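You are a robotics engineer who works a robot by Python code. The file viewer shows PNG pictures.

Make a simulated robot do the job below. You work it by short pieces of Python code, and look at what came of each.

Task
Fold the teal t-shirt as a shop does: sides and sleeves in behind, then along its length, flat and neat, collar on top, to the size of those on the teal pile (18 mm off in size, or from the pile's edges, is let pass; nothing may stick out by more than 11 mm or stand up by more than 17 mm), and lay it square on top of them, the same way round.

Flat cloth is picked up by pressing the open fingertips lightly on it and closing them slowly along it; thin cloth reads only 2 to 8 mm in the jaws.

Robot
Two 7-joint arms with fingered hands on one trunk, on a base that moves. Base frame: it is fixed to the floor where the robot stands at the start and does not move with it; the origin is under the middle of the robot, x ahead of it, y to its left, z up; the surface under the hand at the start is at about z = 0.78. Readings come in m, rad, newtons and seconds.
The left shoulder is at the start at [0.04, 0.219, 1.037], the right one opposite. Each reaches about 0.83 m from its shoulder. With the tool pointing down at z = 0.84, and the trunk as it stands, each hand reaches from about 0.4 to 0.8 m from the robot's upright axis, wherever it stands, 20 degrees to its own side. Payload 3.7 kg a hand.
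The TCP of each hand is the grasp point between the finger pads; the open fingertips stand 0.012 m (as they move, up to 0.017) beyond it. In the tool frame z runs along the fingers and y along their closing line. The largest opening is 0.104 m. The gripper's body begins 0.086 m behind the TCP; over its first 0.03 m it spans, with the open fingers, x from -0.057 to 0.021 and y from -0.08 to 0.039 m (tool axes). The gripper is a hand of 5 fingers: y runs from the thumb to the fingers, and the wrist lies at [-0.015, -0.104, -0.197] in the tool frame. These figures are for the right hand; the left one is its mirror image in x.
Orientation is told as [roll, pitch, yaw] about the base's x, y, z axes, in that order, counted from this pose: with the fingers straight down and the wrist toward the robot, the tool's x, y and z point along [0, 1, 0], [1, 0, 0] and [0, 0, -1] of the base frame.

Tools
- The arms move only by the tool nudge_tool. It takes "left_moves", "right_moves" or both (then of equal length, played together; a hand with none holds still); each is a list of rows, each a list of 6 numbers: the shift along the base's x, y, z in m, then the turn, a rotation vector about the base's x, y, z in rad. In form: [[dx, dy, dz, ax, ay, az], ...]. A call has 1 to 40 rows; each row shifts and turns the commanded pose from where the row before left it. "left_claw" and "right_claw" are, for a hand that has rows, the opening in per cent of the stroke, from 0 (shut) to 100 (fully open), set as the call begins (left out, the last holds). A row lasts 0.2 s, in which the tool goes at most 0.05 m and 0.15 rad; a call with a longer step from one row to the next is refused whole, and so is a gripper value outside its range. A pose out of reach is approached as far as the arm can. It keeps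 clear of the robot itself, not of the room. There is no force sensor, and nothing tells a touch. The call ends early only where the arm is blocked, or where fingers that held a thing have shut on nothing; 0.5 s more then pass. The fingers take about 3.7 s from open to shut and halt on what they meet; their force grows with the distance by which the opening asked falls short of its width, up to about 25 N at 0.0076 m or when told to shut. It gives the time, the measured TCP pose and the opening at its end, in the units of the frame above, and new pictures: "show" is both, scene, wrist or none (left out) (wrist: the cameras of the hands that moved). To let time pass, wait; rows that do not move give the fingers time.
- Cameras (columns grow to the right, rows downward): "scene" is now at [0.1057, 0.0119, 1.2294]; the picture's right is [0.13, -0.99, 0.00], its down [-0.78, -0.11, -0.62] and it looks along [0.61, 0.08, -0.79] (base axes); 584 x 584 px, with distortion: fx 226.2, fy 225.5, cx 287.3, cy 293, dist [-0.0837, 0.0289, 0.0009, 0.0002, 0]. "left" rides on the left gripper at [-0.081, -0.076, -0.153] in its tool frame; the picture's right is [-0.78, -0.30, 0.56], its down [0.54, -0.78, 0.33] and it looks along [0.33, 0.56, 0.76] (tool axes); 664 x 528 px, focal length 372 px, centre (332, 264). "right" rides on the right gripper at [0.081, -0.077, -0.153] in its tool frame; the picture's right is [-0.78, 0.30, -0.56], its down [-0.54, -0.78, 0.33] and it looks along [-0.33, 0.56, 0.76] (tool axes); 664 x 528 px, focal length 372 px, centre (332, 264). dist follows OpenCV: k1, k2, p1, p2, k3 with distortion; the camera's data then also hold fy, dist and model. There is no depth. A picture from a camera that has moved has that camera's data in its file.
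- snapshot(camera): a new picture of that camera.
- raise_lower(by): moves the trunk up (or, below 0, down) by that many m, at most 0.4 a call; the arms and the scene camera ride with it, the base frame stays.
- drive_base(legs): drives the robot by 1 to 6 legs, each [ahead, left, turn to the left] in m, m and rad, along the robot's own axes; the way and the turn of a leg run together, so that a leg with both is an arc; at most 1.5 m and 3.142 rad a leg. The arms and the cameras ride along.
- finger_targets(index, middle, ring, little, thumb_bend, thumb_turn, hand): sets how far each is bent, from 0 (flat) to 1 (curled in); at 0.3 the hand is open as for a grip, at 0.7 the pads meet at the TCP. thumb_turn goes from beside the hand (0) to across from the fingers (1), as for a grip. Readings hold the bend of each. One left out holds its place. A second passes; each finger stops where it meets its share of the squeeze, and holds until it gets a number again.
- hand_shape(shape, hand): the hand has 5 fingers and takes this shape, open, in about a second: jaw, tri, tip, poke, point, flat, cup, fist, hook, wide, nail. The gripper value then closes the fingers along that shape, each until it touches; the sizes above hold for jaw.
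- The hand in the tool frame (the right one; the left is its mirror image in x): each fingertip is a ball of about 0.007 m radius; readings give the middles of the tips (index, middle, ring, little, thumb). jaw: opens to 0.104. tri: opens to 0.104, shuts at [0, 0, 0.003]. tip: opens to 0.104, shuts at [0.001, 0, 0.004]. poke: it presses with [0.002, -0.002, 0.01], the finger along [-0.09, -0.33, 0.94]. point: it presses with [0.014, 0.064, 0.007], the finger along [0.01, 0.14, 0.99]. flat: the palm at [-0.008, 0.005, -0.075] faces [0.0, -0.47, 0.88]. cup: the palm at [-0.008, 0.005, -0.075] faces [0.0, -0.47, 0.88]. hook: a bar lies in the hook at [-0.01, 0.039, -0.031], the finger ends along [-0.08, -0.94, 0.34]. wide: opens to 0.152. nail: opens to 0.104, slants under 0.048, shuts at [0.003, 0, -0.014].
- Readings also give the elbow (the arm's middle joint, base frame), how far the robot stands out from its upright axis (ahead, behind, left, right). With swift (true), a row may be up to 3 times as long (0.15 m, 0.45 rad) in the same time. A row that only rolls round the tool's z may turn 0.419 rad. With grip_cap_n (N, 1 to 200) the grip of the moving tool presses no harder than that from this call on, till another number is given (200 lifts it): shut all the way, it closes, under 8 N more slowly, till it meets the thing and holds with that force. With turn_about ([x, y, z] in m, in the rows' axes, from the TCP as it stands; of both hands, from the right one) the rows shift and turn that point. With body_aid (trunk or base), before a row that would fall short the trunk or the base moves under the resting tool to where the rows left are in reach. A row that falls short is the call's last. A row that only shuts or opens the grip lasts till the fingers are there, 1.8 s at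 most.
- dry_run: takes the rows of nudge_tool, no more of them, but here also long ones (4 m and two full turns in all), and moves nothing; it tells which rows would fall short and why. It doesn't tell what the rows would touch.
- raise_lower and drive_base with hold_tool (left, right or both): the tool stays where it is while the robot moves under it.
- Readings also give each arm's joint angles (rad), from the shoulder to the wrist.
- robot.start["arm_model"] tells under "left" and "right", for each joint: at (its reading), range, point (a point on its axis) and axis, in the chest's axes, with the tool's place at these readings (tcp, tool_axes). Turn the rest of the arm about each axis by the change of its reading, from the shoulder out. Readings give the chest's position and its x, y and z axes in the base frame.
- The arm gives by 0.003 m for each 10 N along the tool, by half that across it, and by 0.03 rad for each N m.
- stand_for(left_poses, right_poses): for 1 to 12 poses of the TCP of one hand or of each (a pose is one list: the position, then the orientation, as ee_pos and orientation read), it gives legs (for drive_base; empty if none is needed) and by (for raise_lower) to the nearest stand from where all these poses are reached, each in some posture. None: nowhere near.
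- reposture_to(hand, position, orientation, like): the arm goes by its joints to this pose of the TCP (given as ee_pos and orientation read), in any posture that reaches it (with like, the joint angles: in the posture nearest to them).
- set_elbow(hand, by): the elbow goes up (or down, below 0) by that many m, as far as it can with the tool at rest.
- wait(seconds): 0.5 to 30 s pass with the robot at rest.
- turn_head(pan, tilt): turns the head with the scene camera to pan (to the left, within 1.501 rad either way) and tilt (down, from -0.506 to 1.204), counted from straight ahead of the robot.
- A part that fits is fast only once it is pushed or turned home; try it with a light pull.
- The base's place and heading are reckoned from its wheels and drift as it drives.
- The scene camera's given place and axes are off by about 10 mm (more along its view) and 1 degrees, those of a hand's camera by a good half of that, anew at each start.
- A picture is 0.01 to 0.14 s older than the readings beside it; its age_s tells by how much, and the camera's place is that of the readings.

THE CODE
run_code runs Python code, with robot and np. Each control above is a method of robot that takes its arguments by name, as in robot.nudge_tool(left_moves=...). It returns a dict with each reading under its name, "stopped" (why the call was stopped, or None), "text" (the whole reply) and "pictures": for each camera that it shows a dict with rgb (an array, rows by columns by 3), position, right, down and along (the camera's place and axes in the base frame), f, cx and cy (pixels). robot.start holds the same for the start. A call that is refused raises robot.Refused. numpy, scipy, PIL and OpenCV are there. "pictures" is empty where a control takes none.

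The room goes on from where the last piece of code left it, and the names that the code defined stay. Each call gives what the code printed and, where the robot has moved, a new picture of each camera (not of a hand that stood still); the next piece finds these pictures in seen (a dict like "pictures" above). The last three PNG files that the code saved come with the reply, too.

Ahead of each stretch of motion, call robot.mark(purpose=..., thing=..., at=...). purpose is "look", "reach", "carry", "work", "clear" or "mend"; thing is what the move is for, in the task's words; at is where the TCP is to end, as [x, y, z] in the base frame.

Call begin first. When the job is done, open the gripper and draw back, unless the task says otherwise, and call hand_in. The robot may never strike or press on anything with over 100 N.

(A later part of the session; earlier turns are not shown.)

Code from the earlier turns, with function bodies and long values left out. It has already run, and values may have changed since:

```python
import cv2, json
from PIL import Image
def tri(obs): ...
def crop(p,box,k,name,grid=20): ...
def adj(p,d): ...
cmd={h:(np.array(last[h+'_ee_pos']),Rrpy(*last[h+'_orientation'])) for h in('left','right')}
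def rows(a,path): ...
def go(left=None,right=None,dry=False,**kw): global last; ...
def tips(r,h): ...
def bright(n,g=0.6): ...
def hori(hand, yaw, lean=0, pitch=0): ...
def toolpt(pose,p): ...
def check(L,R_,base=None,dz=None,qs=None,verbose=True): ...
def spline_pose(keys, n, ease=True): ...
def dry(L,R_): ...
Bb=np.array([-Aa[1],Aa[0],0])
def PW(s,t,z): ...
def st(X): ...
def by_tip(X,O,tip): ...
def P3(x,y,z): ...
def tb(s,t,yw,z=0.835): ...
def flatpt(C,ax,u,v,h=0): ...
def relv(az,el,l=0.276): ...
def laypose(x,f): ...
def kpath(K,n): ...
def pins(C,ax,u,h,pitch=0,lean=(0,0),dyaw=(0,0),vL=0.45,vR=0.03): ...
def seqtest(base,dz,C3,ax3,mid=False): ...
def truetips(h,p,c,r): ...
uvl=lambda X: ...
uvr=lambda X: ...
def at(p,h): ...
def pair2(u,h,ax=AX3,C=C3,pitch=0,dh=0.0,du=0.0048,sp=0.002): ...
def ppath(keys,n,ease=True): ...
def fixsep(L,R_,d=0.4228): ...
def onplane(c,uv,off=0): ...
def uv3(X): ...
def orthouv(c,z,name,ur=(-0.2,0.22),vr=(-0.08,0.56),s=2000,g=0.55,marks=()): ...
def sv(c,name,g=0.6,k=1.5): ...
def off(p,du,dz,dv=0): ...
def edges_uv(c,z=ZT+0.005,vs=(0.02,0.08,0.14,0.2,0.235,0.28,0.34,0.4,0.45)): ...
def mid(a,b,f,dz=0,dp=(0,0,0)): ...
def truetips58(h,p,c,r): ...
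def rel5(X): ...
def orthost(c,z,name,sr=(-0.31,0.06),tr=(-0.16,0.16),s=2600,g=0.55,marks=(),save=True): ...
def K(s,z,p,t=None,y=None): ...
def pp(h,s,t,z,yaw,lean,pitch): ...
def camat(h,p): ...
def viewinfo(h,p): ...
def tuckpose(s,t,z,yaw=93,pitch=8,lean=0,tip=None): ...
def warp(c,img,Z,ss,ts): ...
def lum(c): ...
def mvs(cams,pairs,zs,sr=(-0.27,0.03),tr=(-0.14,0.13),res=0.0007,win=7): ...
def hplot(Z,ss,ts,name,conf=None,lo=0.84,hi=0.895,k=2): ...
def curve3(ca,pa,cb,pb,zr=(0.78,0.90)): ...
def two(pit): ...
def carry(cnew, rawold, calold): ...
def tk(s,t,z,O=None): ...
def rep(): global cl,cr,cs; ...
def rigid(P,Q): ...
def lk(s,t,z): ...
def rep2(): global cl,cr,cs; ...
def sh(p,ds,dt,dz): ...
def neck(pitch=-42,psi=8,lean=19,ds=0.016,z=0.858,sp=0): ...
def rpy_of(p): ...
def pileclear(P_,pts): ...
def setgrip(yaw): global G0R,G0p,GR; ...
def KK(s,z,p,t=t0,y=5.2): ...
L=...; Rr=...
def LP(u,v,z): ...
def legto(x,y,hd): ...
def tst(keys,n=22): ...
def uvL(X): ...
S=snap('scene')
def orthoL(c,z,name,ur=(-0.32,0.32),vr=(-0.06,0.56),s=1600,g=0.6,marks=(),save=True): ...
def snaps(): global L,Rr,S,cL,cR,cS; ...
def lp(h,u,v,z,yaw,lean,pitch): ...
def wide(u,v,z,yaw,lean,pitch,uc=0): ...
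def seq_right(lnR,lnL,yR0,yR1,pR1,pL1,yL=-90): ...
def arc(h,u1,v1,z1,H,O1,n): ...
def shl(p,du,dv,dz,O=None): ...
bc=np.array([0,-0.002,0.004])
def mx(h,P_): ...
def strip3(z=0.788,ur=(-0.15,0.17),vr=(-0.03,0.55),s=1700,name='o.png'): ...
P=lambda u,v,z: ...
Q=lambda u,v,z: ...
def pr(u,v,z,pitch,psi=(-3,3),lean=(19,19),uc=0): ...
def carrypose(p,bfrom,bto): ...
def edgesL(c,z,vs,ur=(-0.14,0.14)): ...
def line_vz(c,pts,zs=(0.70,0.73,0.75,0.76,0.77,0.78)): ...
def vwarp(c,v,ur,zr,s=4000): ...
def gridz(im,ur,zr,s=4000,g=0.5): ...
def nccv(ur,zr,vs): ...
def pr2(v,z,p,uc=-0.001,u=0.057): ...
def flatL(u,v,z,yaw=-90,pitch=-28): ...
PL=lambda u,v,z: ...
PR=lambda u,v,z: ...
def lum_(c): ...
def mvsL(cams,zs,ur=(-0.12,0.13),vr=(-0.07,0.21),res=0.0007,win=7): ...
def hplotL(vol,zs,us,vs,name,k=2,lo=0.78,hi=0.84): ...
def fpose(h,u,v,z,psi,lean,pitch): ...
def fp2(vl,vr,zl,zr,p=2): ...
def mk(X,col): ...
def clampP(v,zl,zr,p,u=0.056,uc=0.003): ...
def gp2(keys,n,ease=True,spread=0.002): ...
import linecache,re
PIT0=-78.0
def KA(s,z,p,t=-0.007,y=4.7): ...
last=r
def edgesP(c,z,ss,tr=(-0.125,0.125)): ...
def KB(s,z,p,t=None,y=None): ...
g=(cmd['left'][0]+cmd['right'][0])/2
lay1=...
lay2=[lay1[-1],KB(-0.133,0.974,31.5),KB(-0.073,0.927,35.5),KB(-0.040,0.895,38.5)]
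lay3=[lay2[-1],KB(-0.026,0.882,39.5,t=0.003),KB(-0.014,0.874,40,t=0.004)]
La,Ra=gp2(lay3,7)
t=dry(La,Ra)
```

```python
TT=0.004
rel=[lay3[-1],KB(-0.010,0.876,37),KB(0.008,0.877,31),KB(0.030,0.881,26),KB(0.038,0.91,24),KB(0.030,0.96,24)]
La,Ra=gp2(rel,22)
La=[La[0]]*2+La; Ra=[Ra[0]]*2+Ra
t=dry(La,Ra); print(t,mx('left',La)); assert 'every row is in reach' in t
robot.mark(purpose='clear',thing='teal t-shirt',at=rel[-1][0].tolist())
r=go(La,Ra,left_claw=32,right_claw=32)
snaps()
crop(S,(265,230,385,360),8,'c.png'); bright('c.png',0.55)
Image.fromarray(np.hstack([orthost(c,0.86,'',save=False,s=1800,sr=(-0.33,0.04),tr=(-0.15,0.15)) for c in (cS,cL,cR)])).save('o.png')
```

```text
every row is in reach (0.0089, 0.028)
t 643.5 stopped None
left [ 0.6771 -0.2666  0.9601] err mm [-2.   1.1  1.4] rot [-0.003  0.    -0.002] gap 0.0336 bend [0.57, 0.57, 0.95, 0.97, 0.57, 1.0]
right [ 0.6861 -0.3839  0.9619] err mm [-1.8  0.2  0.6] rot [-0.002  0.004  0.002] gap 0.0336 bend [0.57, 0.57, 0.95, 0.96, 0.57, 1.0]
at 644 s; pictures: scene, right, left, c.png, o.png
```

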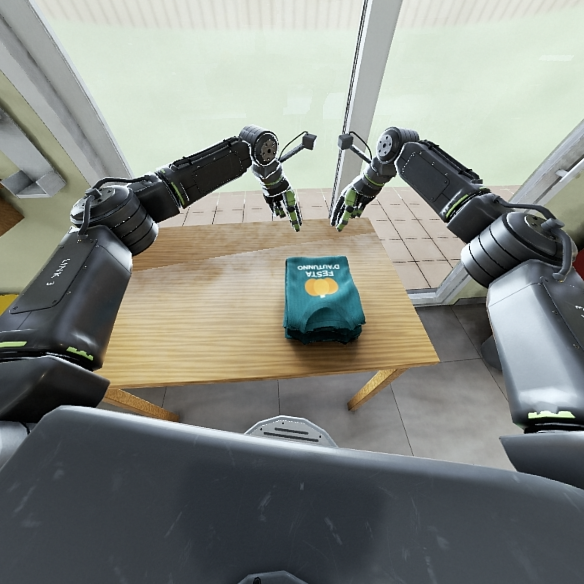

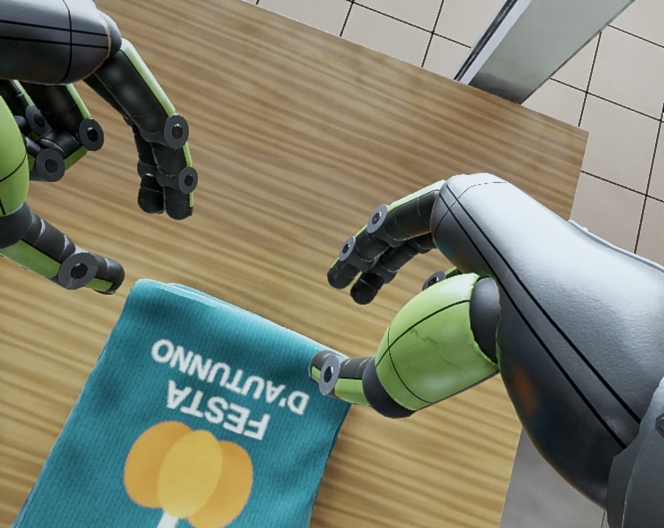

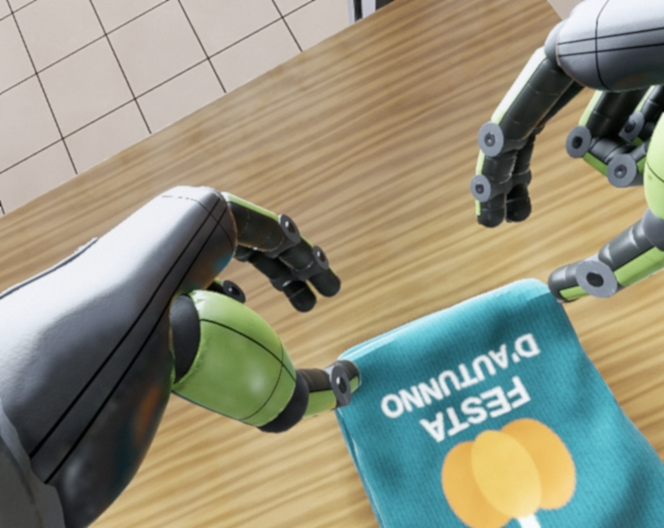

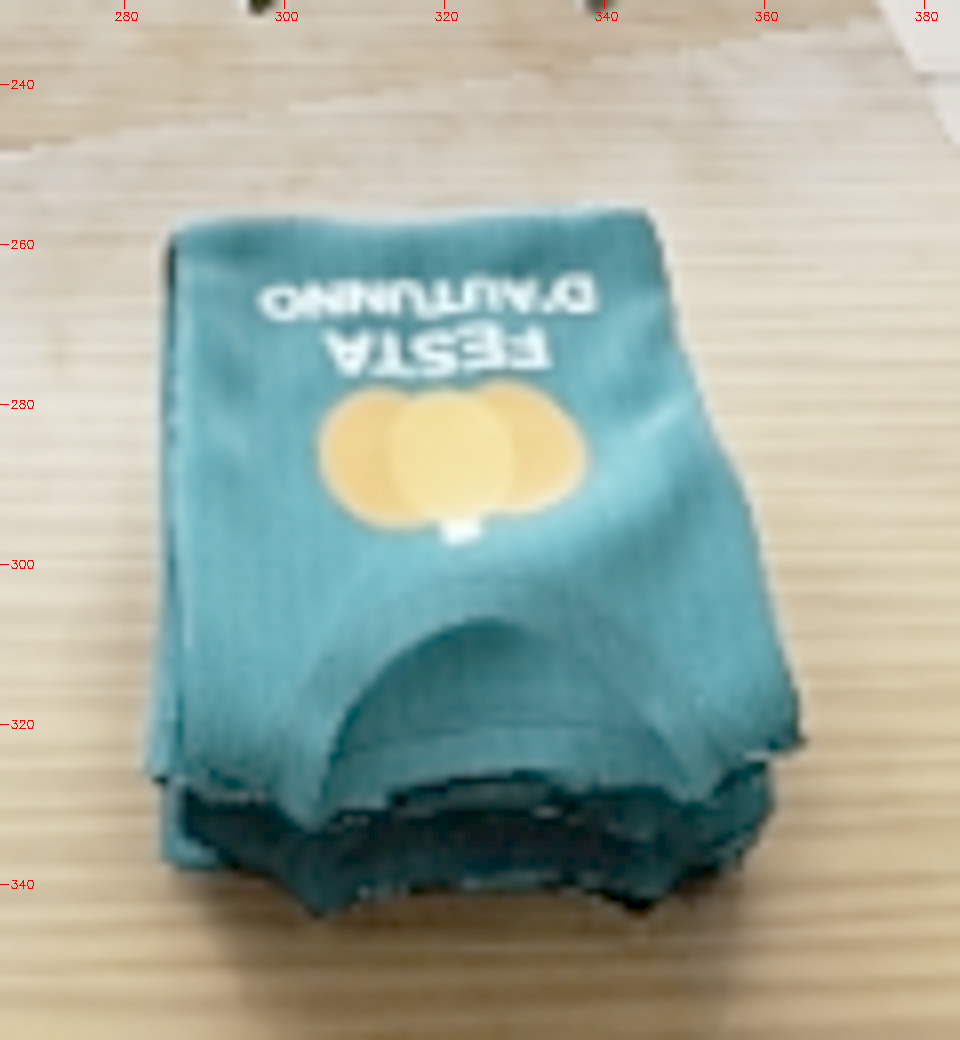

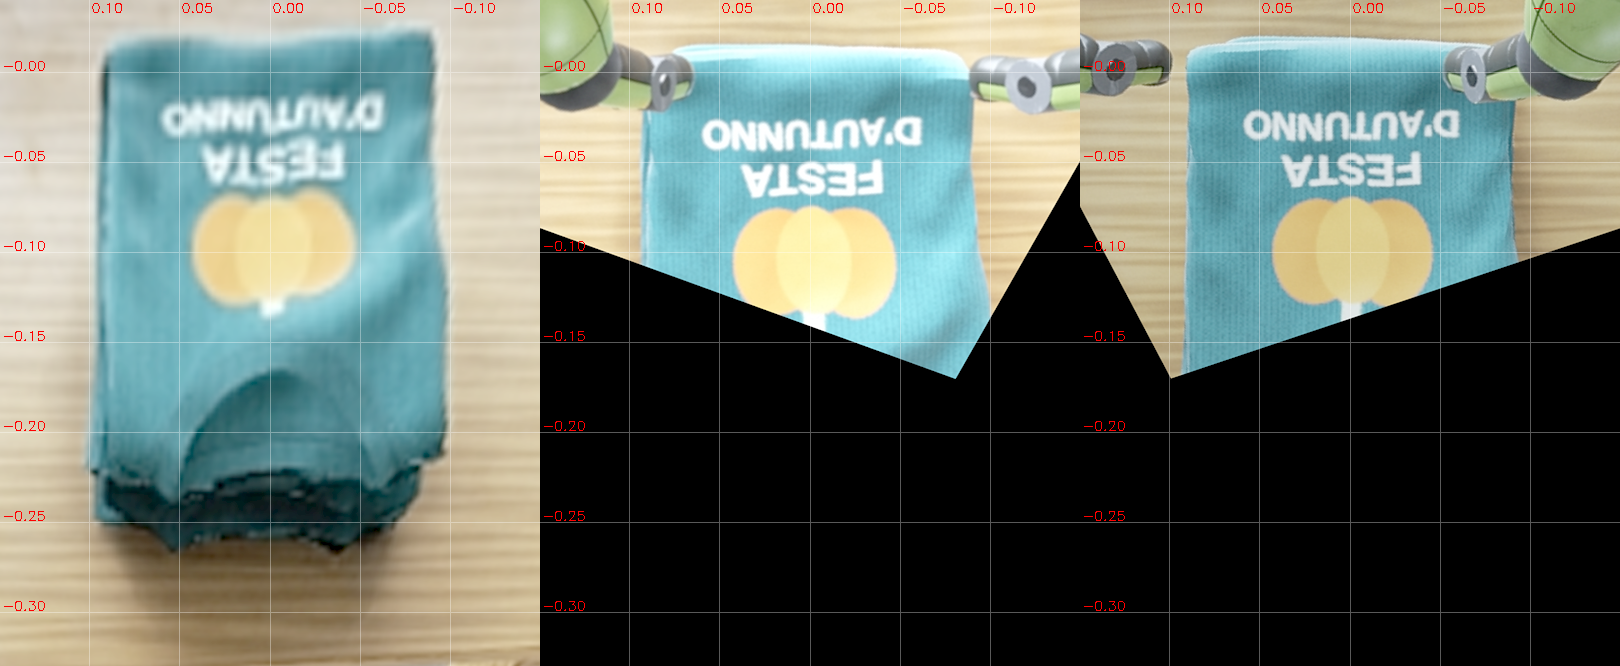

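```python
zs=np.arange(0.835,0.905,0.0007)
vol,ss,ts=mvs({'L':cL,'R':cR},[('L','R')],zs,sr=(-0.17,0.03),tr=(-0.12,0.12),win=9)
Z=zs[vol.argmax(0)]; hplot(Z,ss,ts,'h.png',conf=vol.max(0)*1.6,k=3)
view1=(cS,cL,cR)
crop(Rr,(60,260,380,528),4,'a.png'); crop(L,(320,260,664,528),4,'b.png')
```

```text
at 644 s; pictures: h.png, a.png, b.png
```

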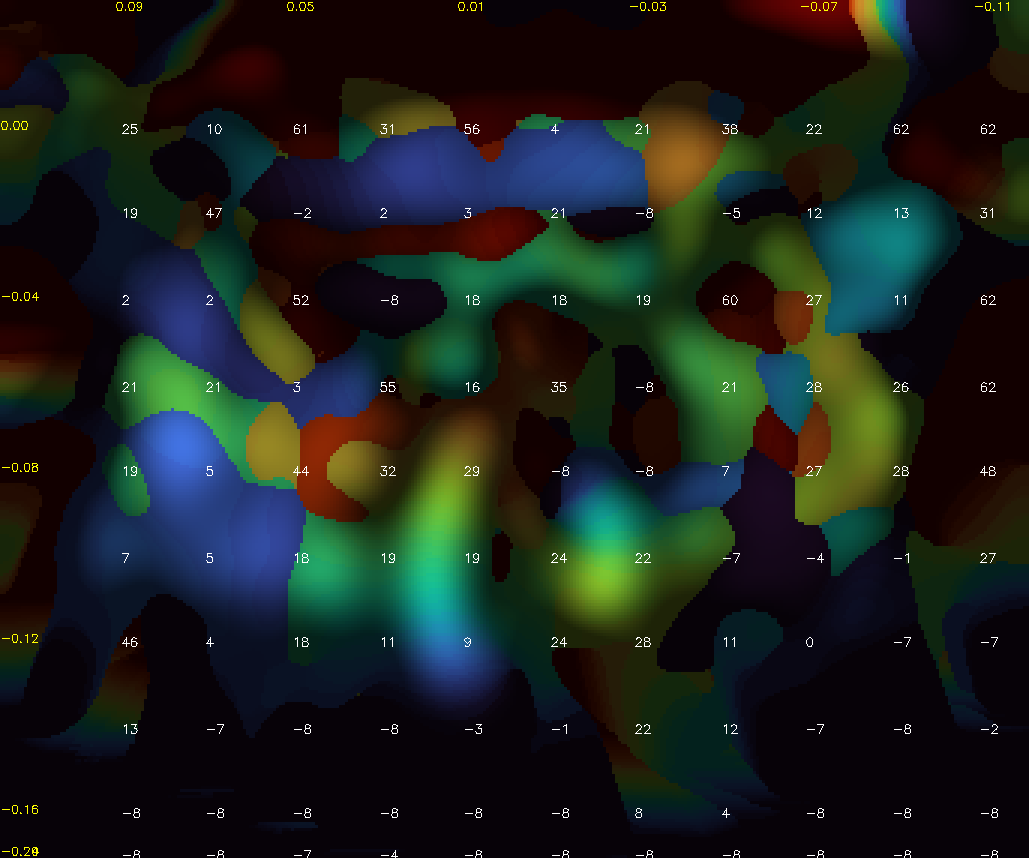

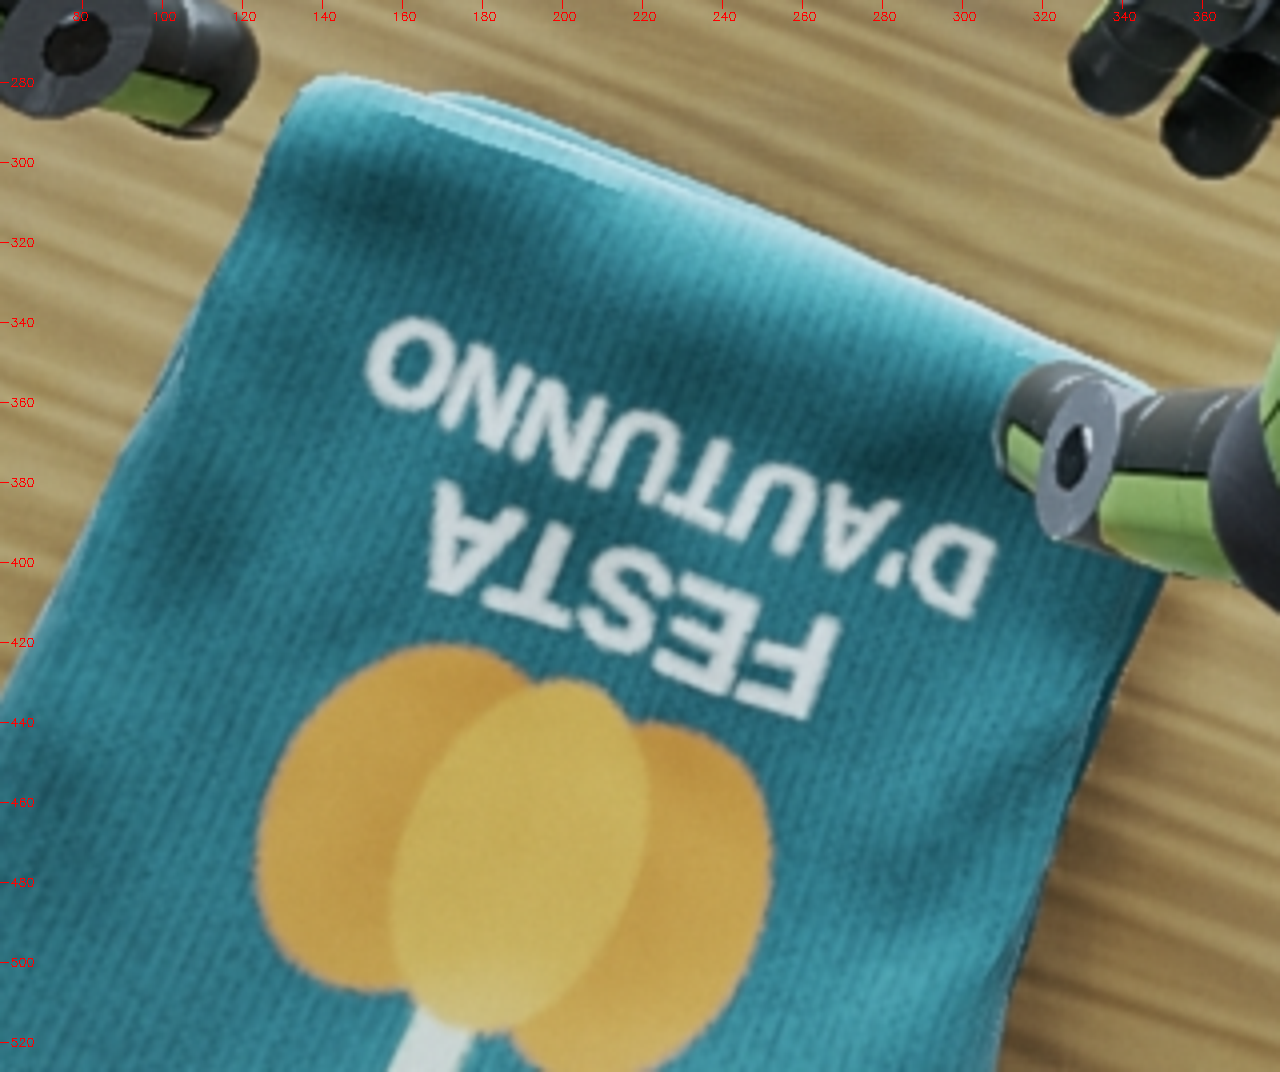

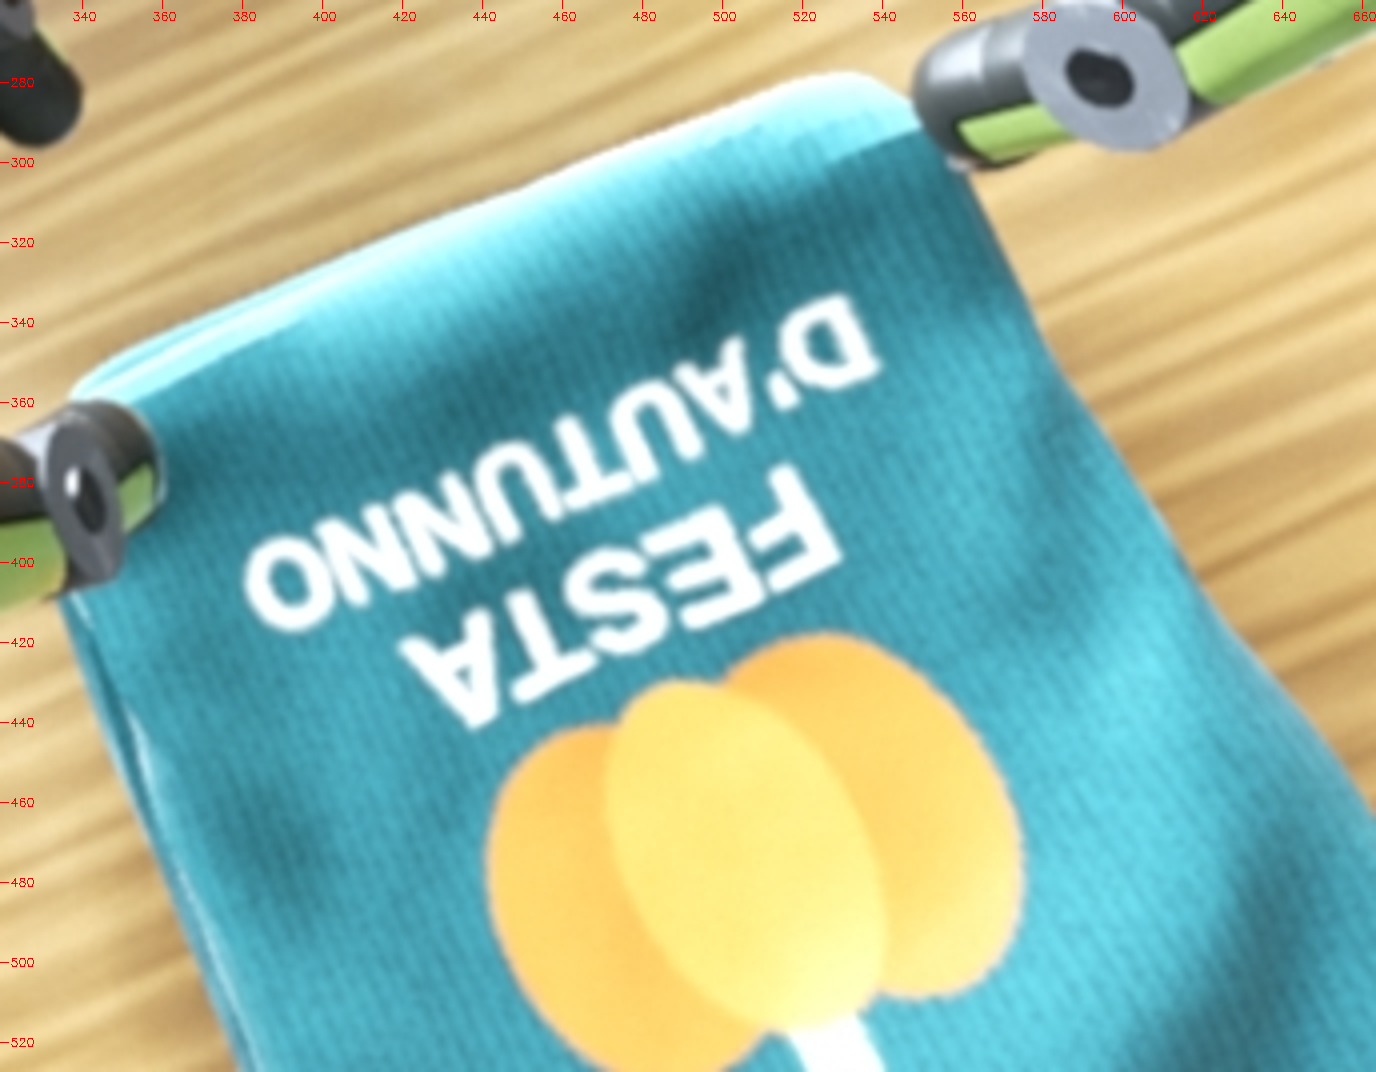

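```python
def hp(c,z,ss,ts,s1=0.9,s2=3.0):
    w,ok=warp(c,lum(c),z,ss,ts); w=cv2.GaussianBlur(w,(0,0),s1)-cv2.GaussianBlur(w,(0,0),s2); return w,ok
def shift_at(ca,cb,s,t,z,half=0.018,res=0.0004,m=0.012):
    ss=np.arange(s+half,s-half,-res); ts=np.arange(t+half,t-half,-res); n=int(m/res)
    ss2=np.arange(s+half+n*res,s-half-n*res,-res); ts2=np.arange(t+half+n*res,t-half-n*res,-res)
    a,_=hp(ca,z,ss,ts,1.5,8); b,_=hp(cb,z,ss2,ts2,1.5,8)
    R_=cv2.matchTemplate(b,a,cv2.TM_CCOEFF_NORMED); i,j=np.unravel_index(R_.argmax(),R_.shape)
    return -(i-n)*res,-(j-n)*res,R_.max()
for s,t,z in [(-0.033,0.045,.862),(-0.033,0.015,.862),(-0.033,-0.015,.862),(-0.033,-0.045,.862),(-0.058,0.02,.862),(-0.058,-0.02,.862),(-0.08,0.03,.862),(-0.08,-0.03,.862),(-0.12,0.0,.862),(0.05,0.0,.78),(0.09,0.0,.78),(0.15,0,.78),(0.2,0.0,.78)]:
    print((s,t,z),np.round(shift_at(cL,cR,s,t,z),4))
print([(np.round(st(c['position']),3),round(float(c['position'][2]),3)) for c in (cS,cL,cR)])
```

```text
(-0.033, 0.045, 0.862) [ 5.200e-03 -8.000e-04  9.461e-01]
(-0.033, 0.015, 0.862) [ 4.800e-03 -4.000e-04  9.577e-01]
(-0.033, -0.015, 0.862) [0.0044 0.     0.9606]
(-0.033, -0.045, 0.862) [0.004  0.     0.9589]
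(-0.058, 0.02, 0.862) [ 5.200e-03 -4.000e-04  9.646e-01]
(-0.058, -0.02, 0.862) [4.800e-03 4.000e-04 9.528e-01]
(-0.08, 0.03, 0.862) [ 5.600e-03 -4.000e-04  9.611e-01]
(-0.08, -0.03, 0.862) [4.800e-03 4.000e-04 9.714e-01]
(-0.12, 0.0, 0.862) [-0.0016 -0.012   0.2075]
(0.05, 0.0, 0.78) [ 4.000e-03 -4.000e-04  9.513e-01]
(0.09, 0.0, 0.78) [ 0.004  -0.0016  0.9247]
(0.15, 0, 0.78) [ 0.0036 -0.0024  0.9466]
(0.2, 0.0, 0.78) [ 0.0032 -0.0024  0.9739]
[(array([-0.486,  0.1  ]), 1.326), (array([0.029, 0.04 ]), 1.149), (array([ 0.029, -0.027]), 1.147)]
at 644 s; pictures: none, as the robot has not moved
```

```python
def fixR(cR,ds,D):
    # small rotation about the lateral axis that shifts the view by ds at distance D
    return adj(cR,np.r_[0,0,0,-Bb*(ds/D)])
cR2=fixR(cR,-0.0048,0.29)
print([np.round(shift_at(cL,cR2,s,t,.862),4) for s,t in [(-0.033,0.045),(-0.033,-0.045),(-0.08,0.0)]])
vol,ss,ts=mvs({'L':cL,'R':cR2},[('L','R')],zs,sr=(-0.17,0.03),tr=(-0.12,0.12),win=9)
Z=zs[vol.argmax(0)]; hplot(Z,ss,ts,'h.png',conf=vol.max(0)*1.6,k=3)
```

```text
[array([ 4.000e-04, -8.000e-04,  9.443e-01]), array([-8.000e-04,  0.000e+00,  9.664e-01]), array([0.    , 0.    , 0.9485])]
at 644 s; pictures: h.png
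```

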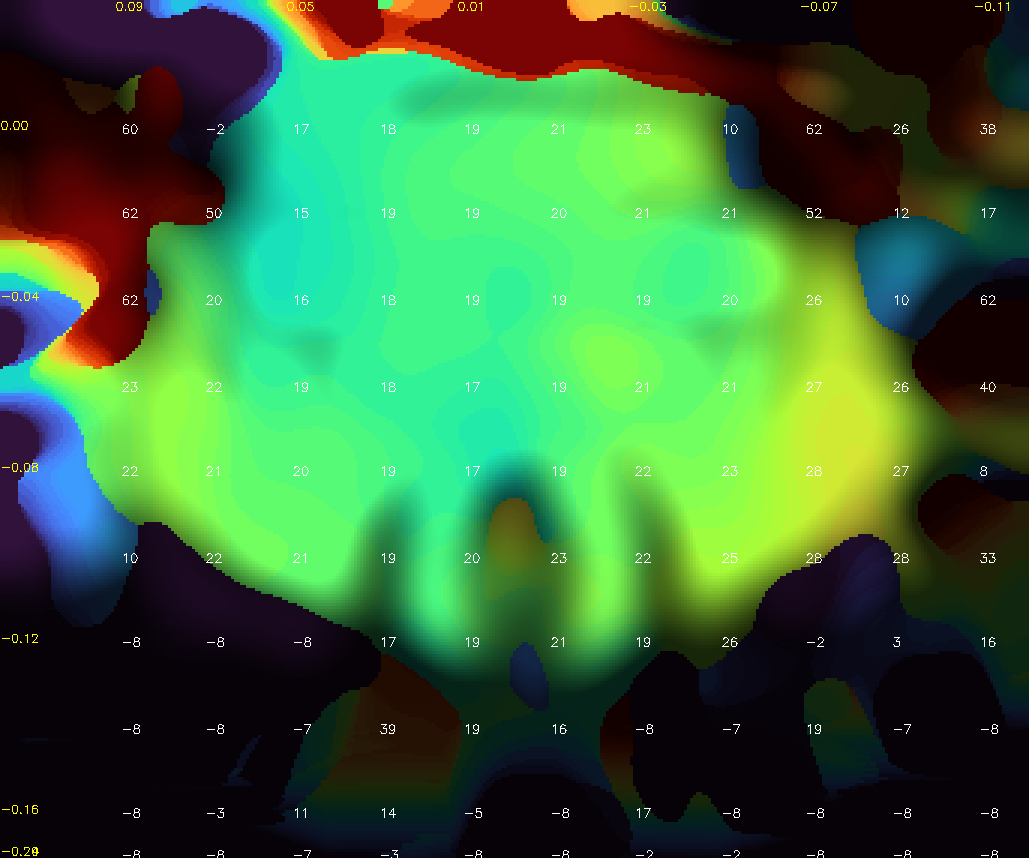

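```python
k0=(cmd['left'],cmd['right'])
def PP2(s,z,p,t=0.085,lean=18.5,psi=2): return (pp('left',s,0.001+t,z,4.3-psi,lean,p),pp('right',s,0.001-t,z,4.3+psi,lean,p))
k1=PP2(-0.135,0.99,24)
La,Ra=ppath([k0,k1],10)
t=dry(La,Ra); print(t,mx('left',La)); assert 'every row is in reach' in t
robot.mark(purpose='clear',thing='teal t-shirt',at=((k1[0][0]+k1[1][0])/2).tolist())
r=go(La,Ra)
snaps(); view2=(cS,cL,cR)
Image.fromarray(np.hstack([orthost(c,0.862,'',save=False,s=2500,sr=(-0.30,0.04),tr=(-0.14,0.14),g=0.7) for c in (cL,cR)])).save('o.png')
for s,t,z in [(-0.033,0.045,.862),(-0.033,-0.045,.862),(-0.058,0.02,.862),(-0.058,-0.02,.862),(-0.08,0.0,.862),(-0.13,0.0,.862),(0.08,0.0,.78)]:
    print((s,t,z),np.round(shift_at(cL,cR,s,t,z),4))
print([(np.round(st(c['position']),3),round(float(c['position'][2]),3)) for c in (cS,cL,cR)])
```

```text
every row is in reach (0.0211, 0.007)
t 646.1 stopped None
left [ 0.51   -0.2584  0.9911] err mm [-1.8  0.8  1.1] rot [-0.  0. -0.] gap 0.0336 bend [0.57, 0.57, 0.95, 0.97, 0.57, 1.0]
right [ 0.5248 -0.428   0.991 ] err mm [-2.4  0.5  1. ] rot [0.002 0.001 0.002] gap 0.0336 bend [0.57, 0.57, 0.95, 0.96, 0.57, 1.0]
(-0.033, 0.045, 0.862) [ 0.0044 -0.002   0.9297]
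(-0.033, -0.045, 0.862) [ 0.0032 -0.0012  0.9592]
(-0.058, 0.02, 0.862) [ 0.0044 -0.002   0.9452]
(-0.058, -0.02, 0.862) [ 0.0036 -0.0012  0.9436]
(-0.08, 0.0, 0.862) [ 0.004  -0.002   0.9614]
(-0.13, 0.0, 0.862) [ 4.800e-03 -4.000e-04  8.702e-01]
(0.08, 0.0, 0.78) [ 0.0044 -0.0028  0.9325]
[(array([-0.488,  0.1  ]), 1.319), (array([-0.138,  0.057]), 1.179), (array([-0.137, -0.051]), 1.175)]
at 646 s; pictures: scene, right, left, o.png
```

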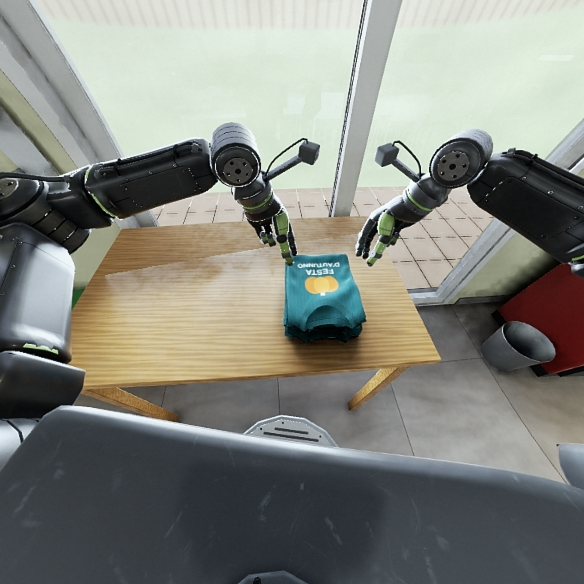

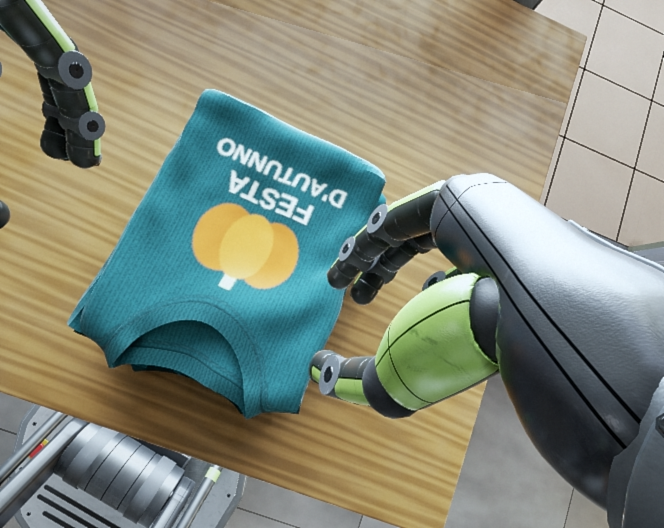

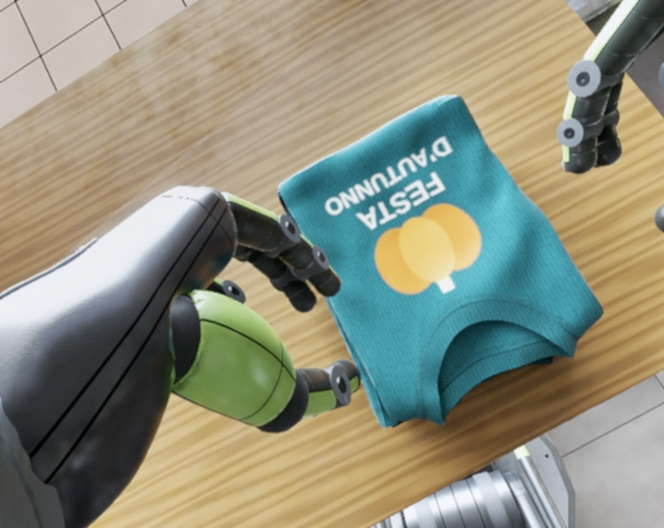

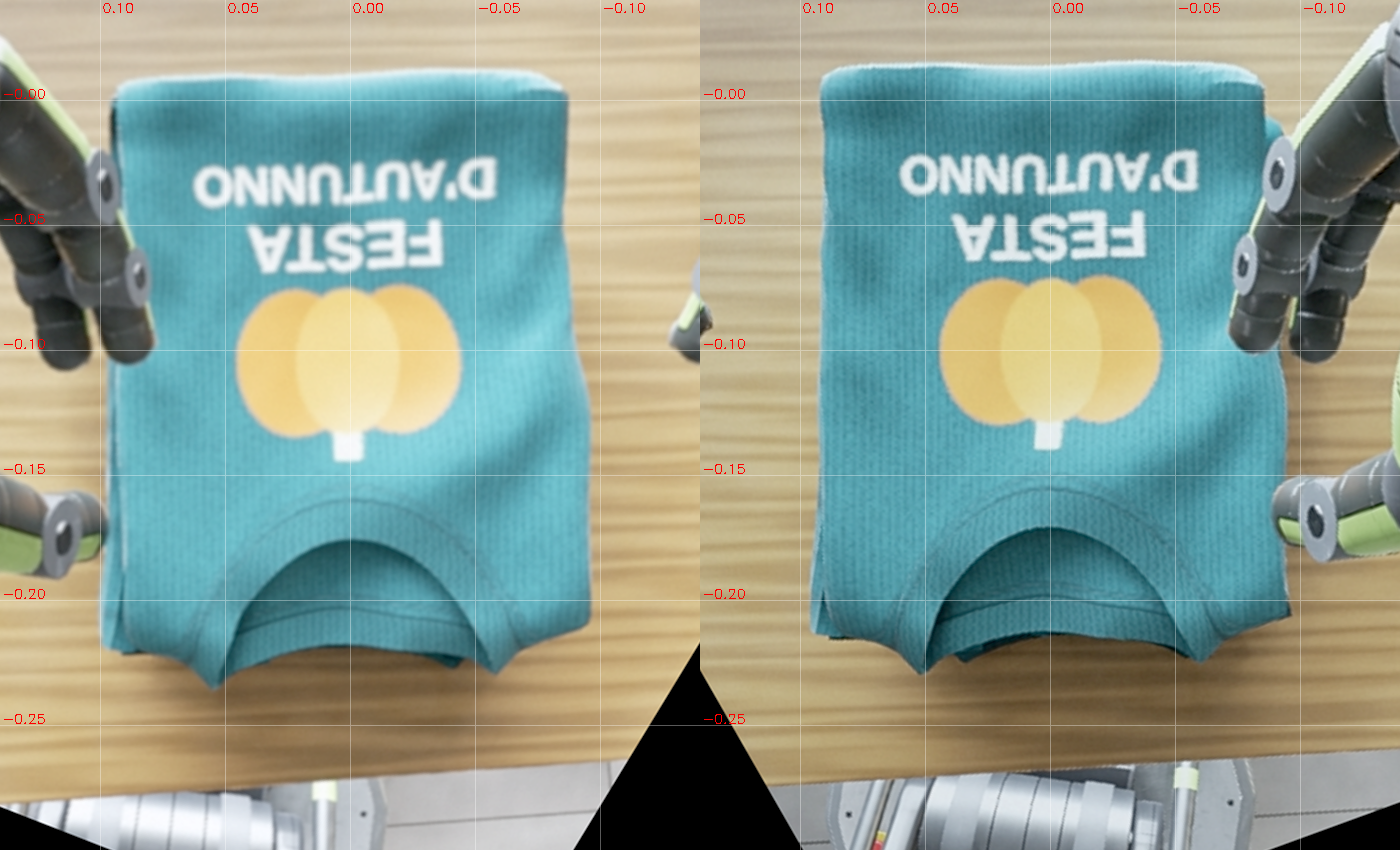

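```python
cR2=fixR(cR,-0.0042,0.315)
zs=np.arange(0.83,0.90,0.0007)
vol,ss,ts=mvs({'L':cL,'R':cR2},[('L','R')],zs,sr=(-0.25,0.03),tr=(-0.12,0.12),win=9)
Z=zs[vol.argmax(0)]; hplot(Z,ss,ts,'h.png',conf=vol.max(0)*1.6,k=3)
crop(S,(270,240,380,355),9,'c.png',grid=10); bright('c.png',0.5)
```

```text
at 646 s; pictures: h.png, c.png
```

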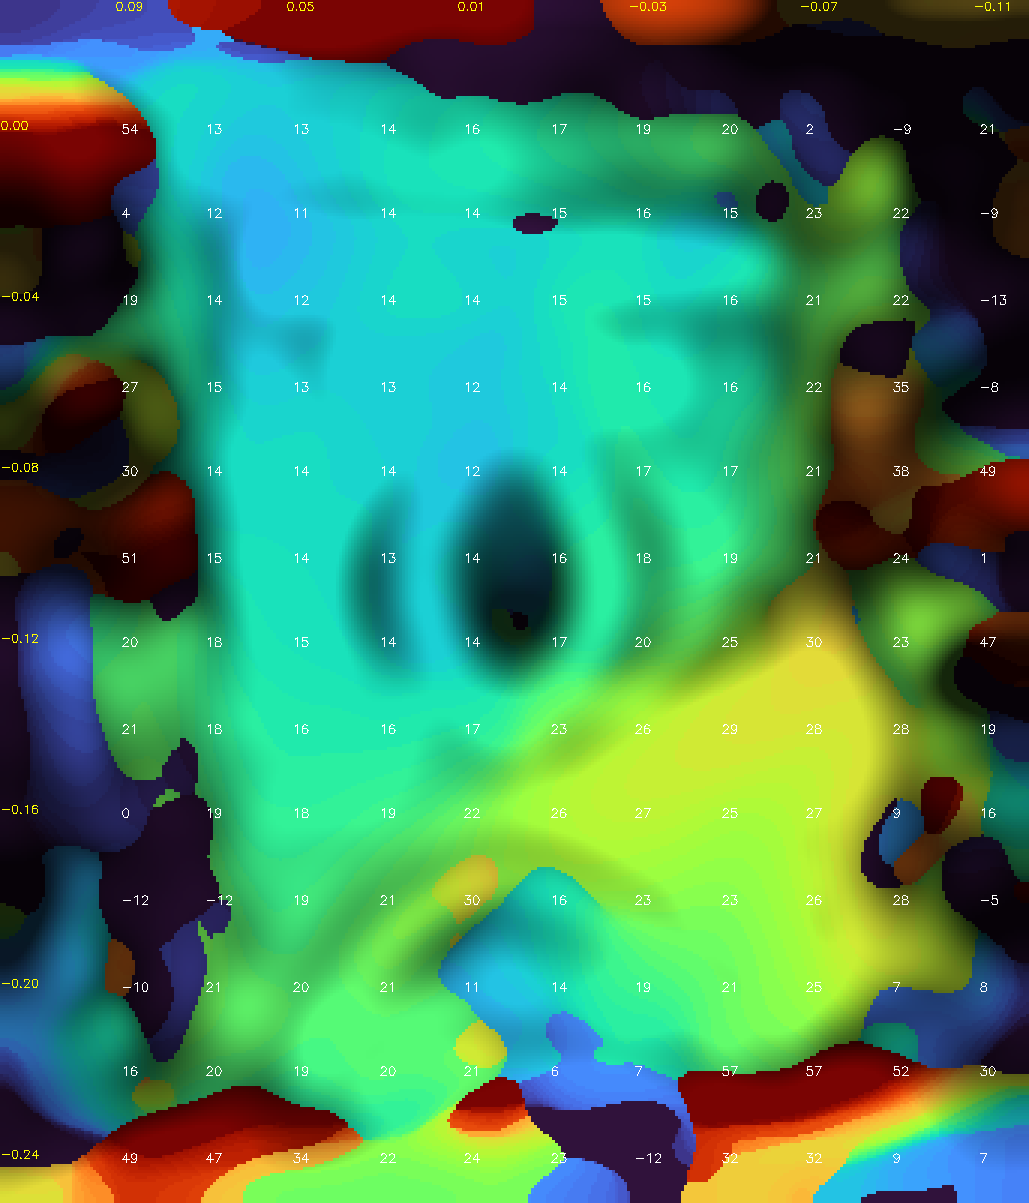

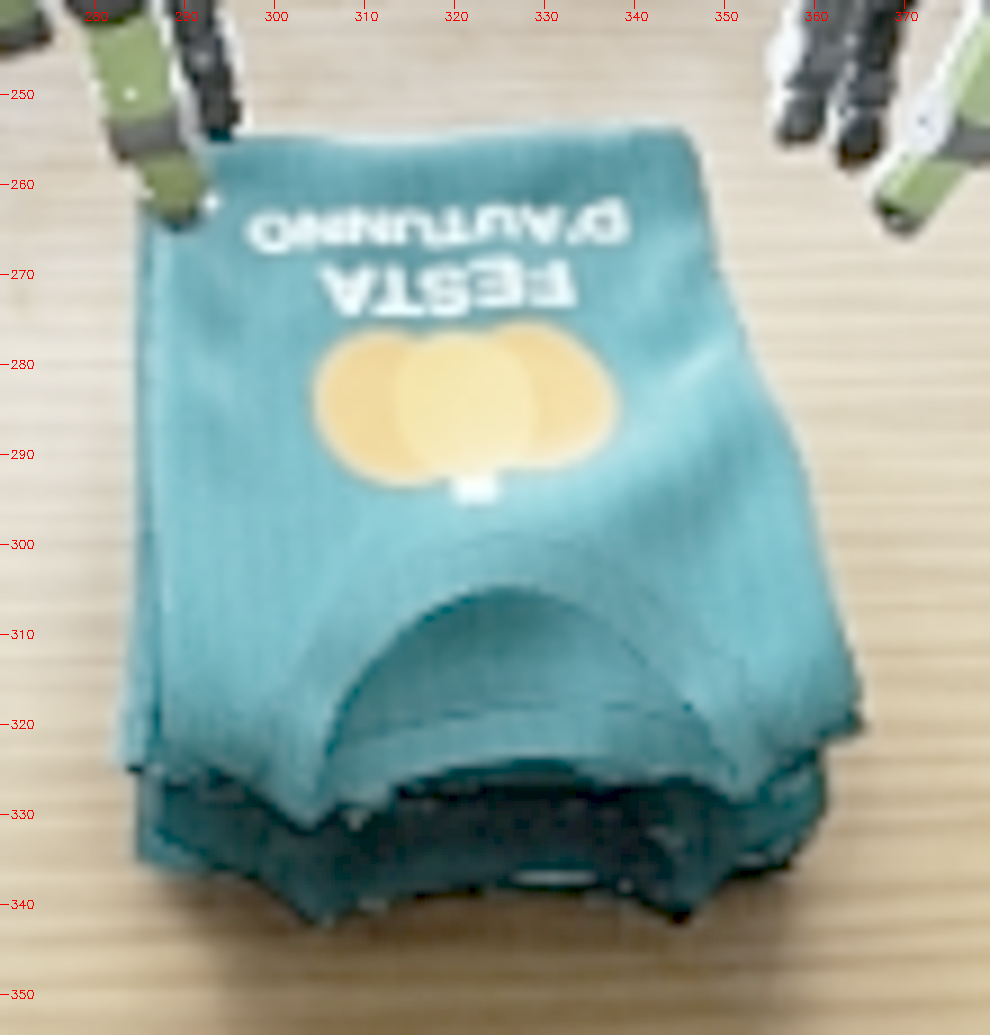

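```python
Opat=hori('right',4.3+3,12,1)
def patp(s,t,z): return by_tip(PW(s,t,0)*[1,1,0]+[0,0,z],Opat,bc)
closedR=np.array([[0.009,0.007,0.004],[-0.009,0.007,0.004],[0,-0.009,0.003]])
p1=(-0.130,-0.066); p2=(-0.151,-0.034)
print([round(float(toolpt(patp(*p1,0.867),t)[2]),4) for t in closedR])
a0=cmd['right']
Pa=spline_pose([(0,a0),(0.55,patp(p1[0],p1[1]-0.003,0.925)),(0.8,patp(*p1,0.892)),(1.0,patp(*p1,0.867))],16)
Pb=spline_pose([(0,patp(*p1,0.867)),(0.3,patp(*p1,0.892)),(0.5,patp((p1[0]+p2[0])/2,(p1[1]+p2[1])/2,0.90)),(0.7,patp(*p2,0.892)),(1,patp(*p2,0.867))],12)
print(mx('right',Pa+Pb))
check([cmd['left']]*len(Pa+Pb),Pa+Pb)
print(robot.dry_run(right_moves=rows(cmd['right'],Pa+Pb))['text'][:200])
# true fingertips against the reckoned ones
for nm,h,i,a,b in[('R index','right',0,(572,166),(338,279)),('R middle','right',1,(607,155),(364,292))]:
    X,e=tri([(cL,a),(cR2,b)]); T_=tips(last,h)[i]; print(nm,np.round(st(X),4),round(X[2],4),np.round(st(T_),4),round(T_[2],4),np.round(e,4))
```

```text
[0.8687, 0.865, 0.8681]
(0.0127, 0.065)
Traceback (most recent call last):
  File "code328", line 11, in <module>
    check([cmd['left']]*len(Pa+Pb),Pa+Pb)
    ~~~~~^^^^^^^^^^^^^^^^^^^^^^^^^^^^^^^^
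  File "code39", line 34, in check
    q[h],er[h],P=solve(h,p,base,dz,q[h]); el[h]=Rb.apply(P[3])+np.array([base[0],base[1],1.0365+dz])
                 ~~~~~^^^^^^^^^^^^^^^^^^
  File "code34", line 27, in solve
    p,R=rel(pose,base); return ik(h,p-np.array([0.002,0,1.0365+dz]),R.as_matrix()@R0,last[h+'_joint angles'] if q0 is None else q0)
        ~~~^^^^^^^^^^^
TypeError: 'list' object is not callable
at 646 s; pictures: none, as the robot has not moved
```

```python
src=linecache.getlines('code34'); i=[j for j,l in enumerate(src) if l.startswith('def rel')][0]; j=i+1
while src[j].startswith(' '): j+=1
print(''.join(src[i:j])); exec(''.join(src[i:j]))
check([cmd['left']]*len(Pa+Pb),Pa+Pb)
print(robot.dry_run(right_moves=rows(cmd['right'],Pa+Pb))['text'][:200])
for nm,h,i,a,b in[('R index','right',0,(573,165),(338,279)),('R middle','right',1,(607,155),(364,292))]:
    X,e=tri([(cL,a),(cR2,b)]); T_=tips(last,h)[i]; print(nm,np.round(st(X),4),round(X[2],4),np.round(st(T_),4),round(T_[2],4),np.round(e,4))
```

```text
Traceback (most recent call last):
  File "code329", line 2, in <module>
    src=linecache.getlines('code34'); i=[j for j,l in enumerate(src) if l.startswith('def rel')][0]; j=i+1
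                                        ~~~~~~~~~~~~~~~~~~~~~~~~~~~~~~~~~~~~~~~~~~~~~~~~~~~~~~~~^^^
IndexError: list index out of range
at 646 s; pictures: none, as the robot has not moved
```

```python
found=[]
for n in range(0,328):
    src=linecache.getlines('code%d'%n)
    for i,l in enumerate(src):
        if l.startswith('def rel('):
            j=i+1
            while j<len(src) and src[j].startswith(' '): j+=1
            found.append(''.join(src[i:j])); print(n,found[-1])
exec(found[-1])
check([cmd['left']]*len(Pa+Pb),Pa+Pb)
print(robot.dry_run(right_moves=rows(cmd['right'],Pa+Pb))['text'][:200])
for nm,h,i,a,b in[('R index','right',0,(573,165),(338,279)),('R middle','right',1,(607,155),(364,292))]:
    X,e=tri([(cL,a),(cR2,b)]); T_=tips(last,h)[i]; print(nm,np.round(st(X),4),round(X[2],4),np.round(st(T_),4),round(T_[2],4),np.round(e,4))
```

```text
33 def rel(pose,b):
    Rb=Rot.from_euler('z',b[2],degrees=True)
    return (Rb.inv().apply(pose[0]-np.array([b[0],b[1],0])),Rb.inv()*pose[1])

[(0, 0, 70), (0, 0, 67), (0, 0, 66), (0, 0, 68), (0, 0, 72), (0, 0, 77), (0, 0, 84), (0, 0, 91), (0, 0, 96), (0, 0, 102), (0, 0, 108), (0, 0, 114), (0, 0, 111), (0, 0, 108), (0, 0, 105), (0, 0, 104), (0, 0, 106), (0, 0, 109), (0, 0, 112), (0, 0, 115), (0, 0, 110), (0, 0, 106), (0, 0, 102), (0, 0, 96), (0, 0, 97), (0, 0, 98), (0, 0, 97), (0, 0, 95)]
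every row is in reach
right fingertips at the last pose, as now bent (base frame): [[0.529, -0.367, 0.87], [0.531, -0.385, 0.866], [0.505, -0.416, 0.922], [0.505, -0.428, 0.926], [0.482, -0.382, 0.87]
R index [-0.1103 -0.0714] 0.9677 [-0.1156 -0.0732] 0.9804 [0.0005 0.0005]
R middle [-0.1125 -0.0874] 0.9704 [-0.1176 -0.0902] 0.9754 [0.0009 0.0009]
at 646 s; pictures: scene
```

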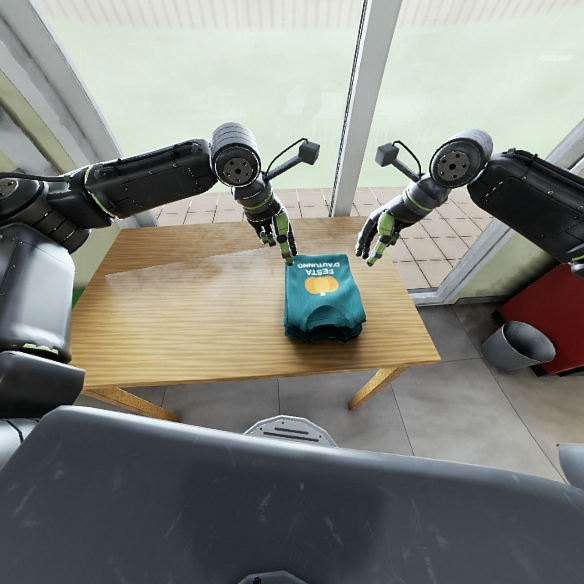

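```python
robot.mark(purpose='work',thing='teal t-shirt',at=Pa[-1][0].tolist())
r=go(right=Pa+[Pa[-1]]*2,right_claw=0)
snaps()
Image.fromarray(np.hstack([orthost(c,0.862,'',save=False,s=2500,sr=(-0.30,0.04),tr=(-0.14,0.14),g=0.7) for c in (cL,cR)])).save('o.png')
print([np.round(st(t),4).tolist()+[round(float(t[2]),4)] for t in tips(last,'right')[[0,1,4]]])
crop(S,(270,240,380,355),9,'c.png',grid=10); bright('c.png',0.5)
```

```text
t 650.7 stopped None
left [ 0.5097 -0.2585  0.9912] err mm [-2.1  0.7  1.2] rot [-0.  0. -0.] gap 0.0336 bend [0.57, 0.57, 0.95, 0.97, 0.57, 1.0]
right [ 0.5305 -0.4098  0.8723] err mm [-2.2  0.9  1.4] rot [-0.001  0.003  0.004] gap 0.0 bend [0.7, 0.72, 1.0, 1.0, 0.74, 1.0]
[[-0.1276, -0.056, 0.87], [-0.1309, -0.0738, 0.8674], [-0.1322, -0.0649, 0.8711]]
at 651 s; pictures: scene, right, o.png, c.png
```

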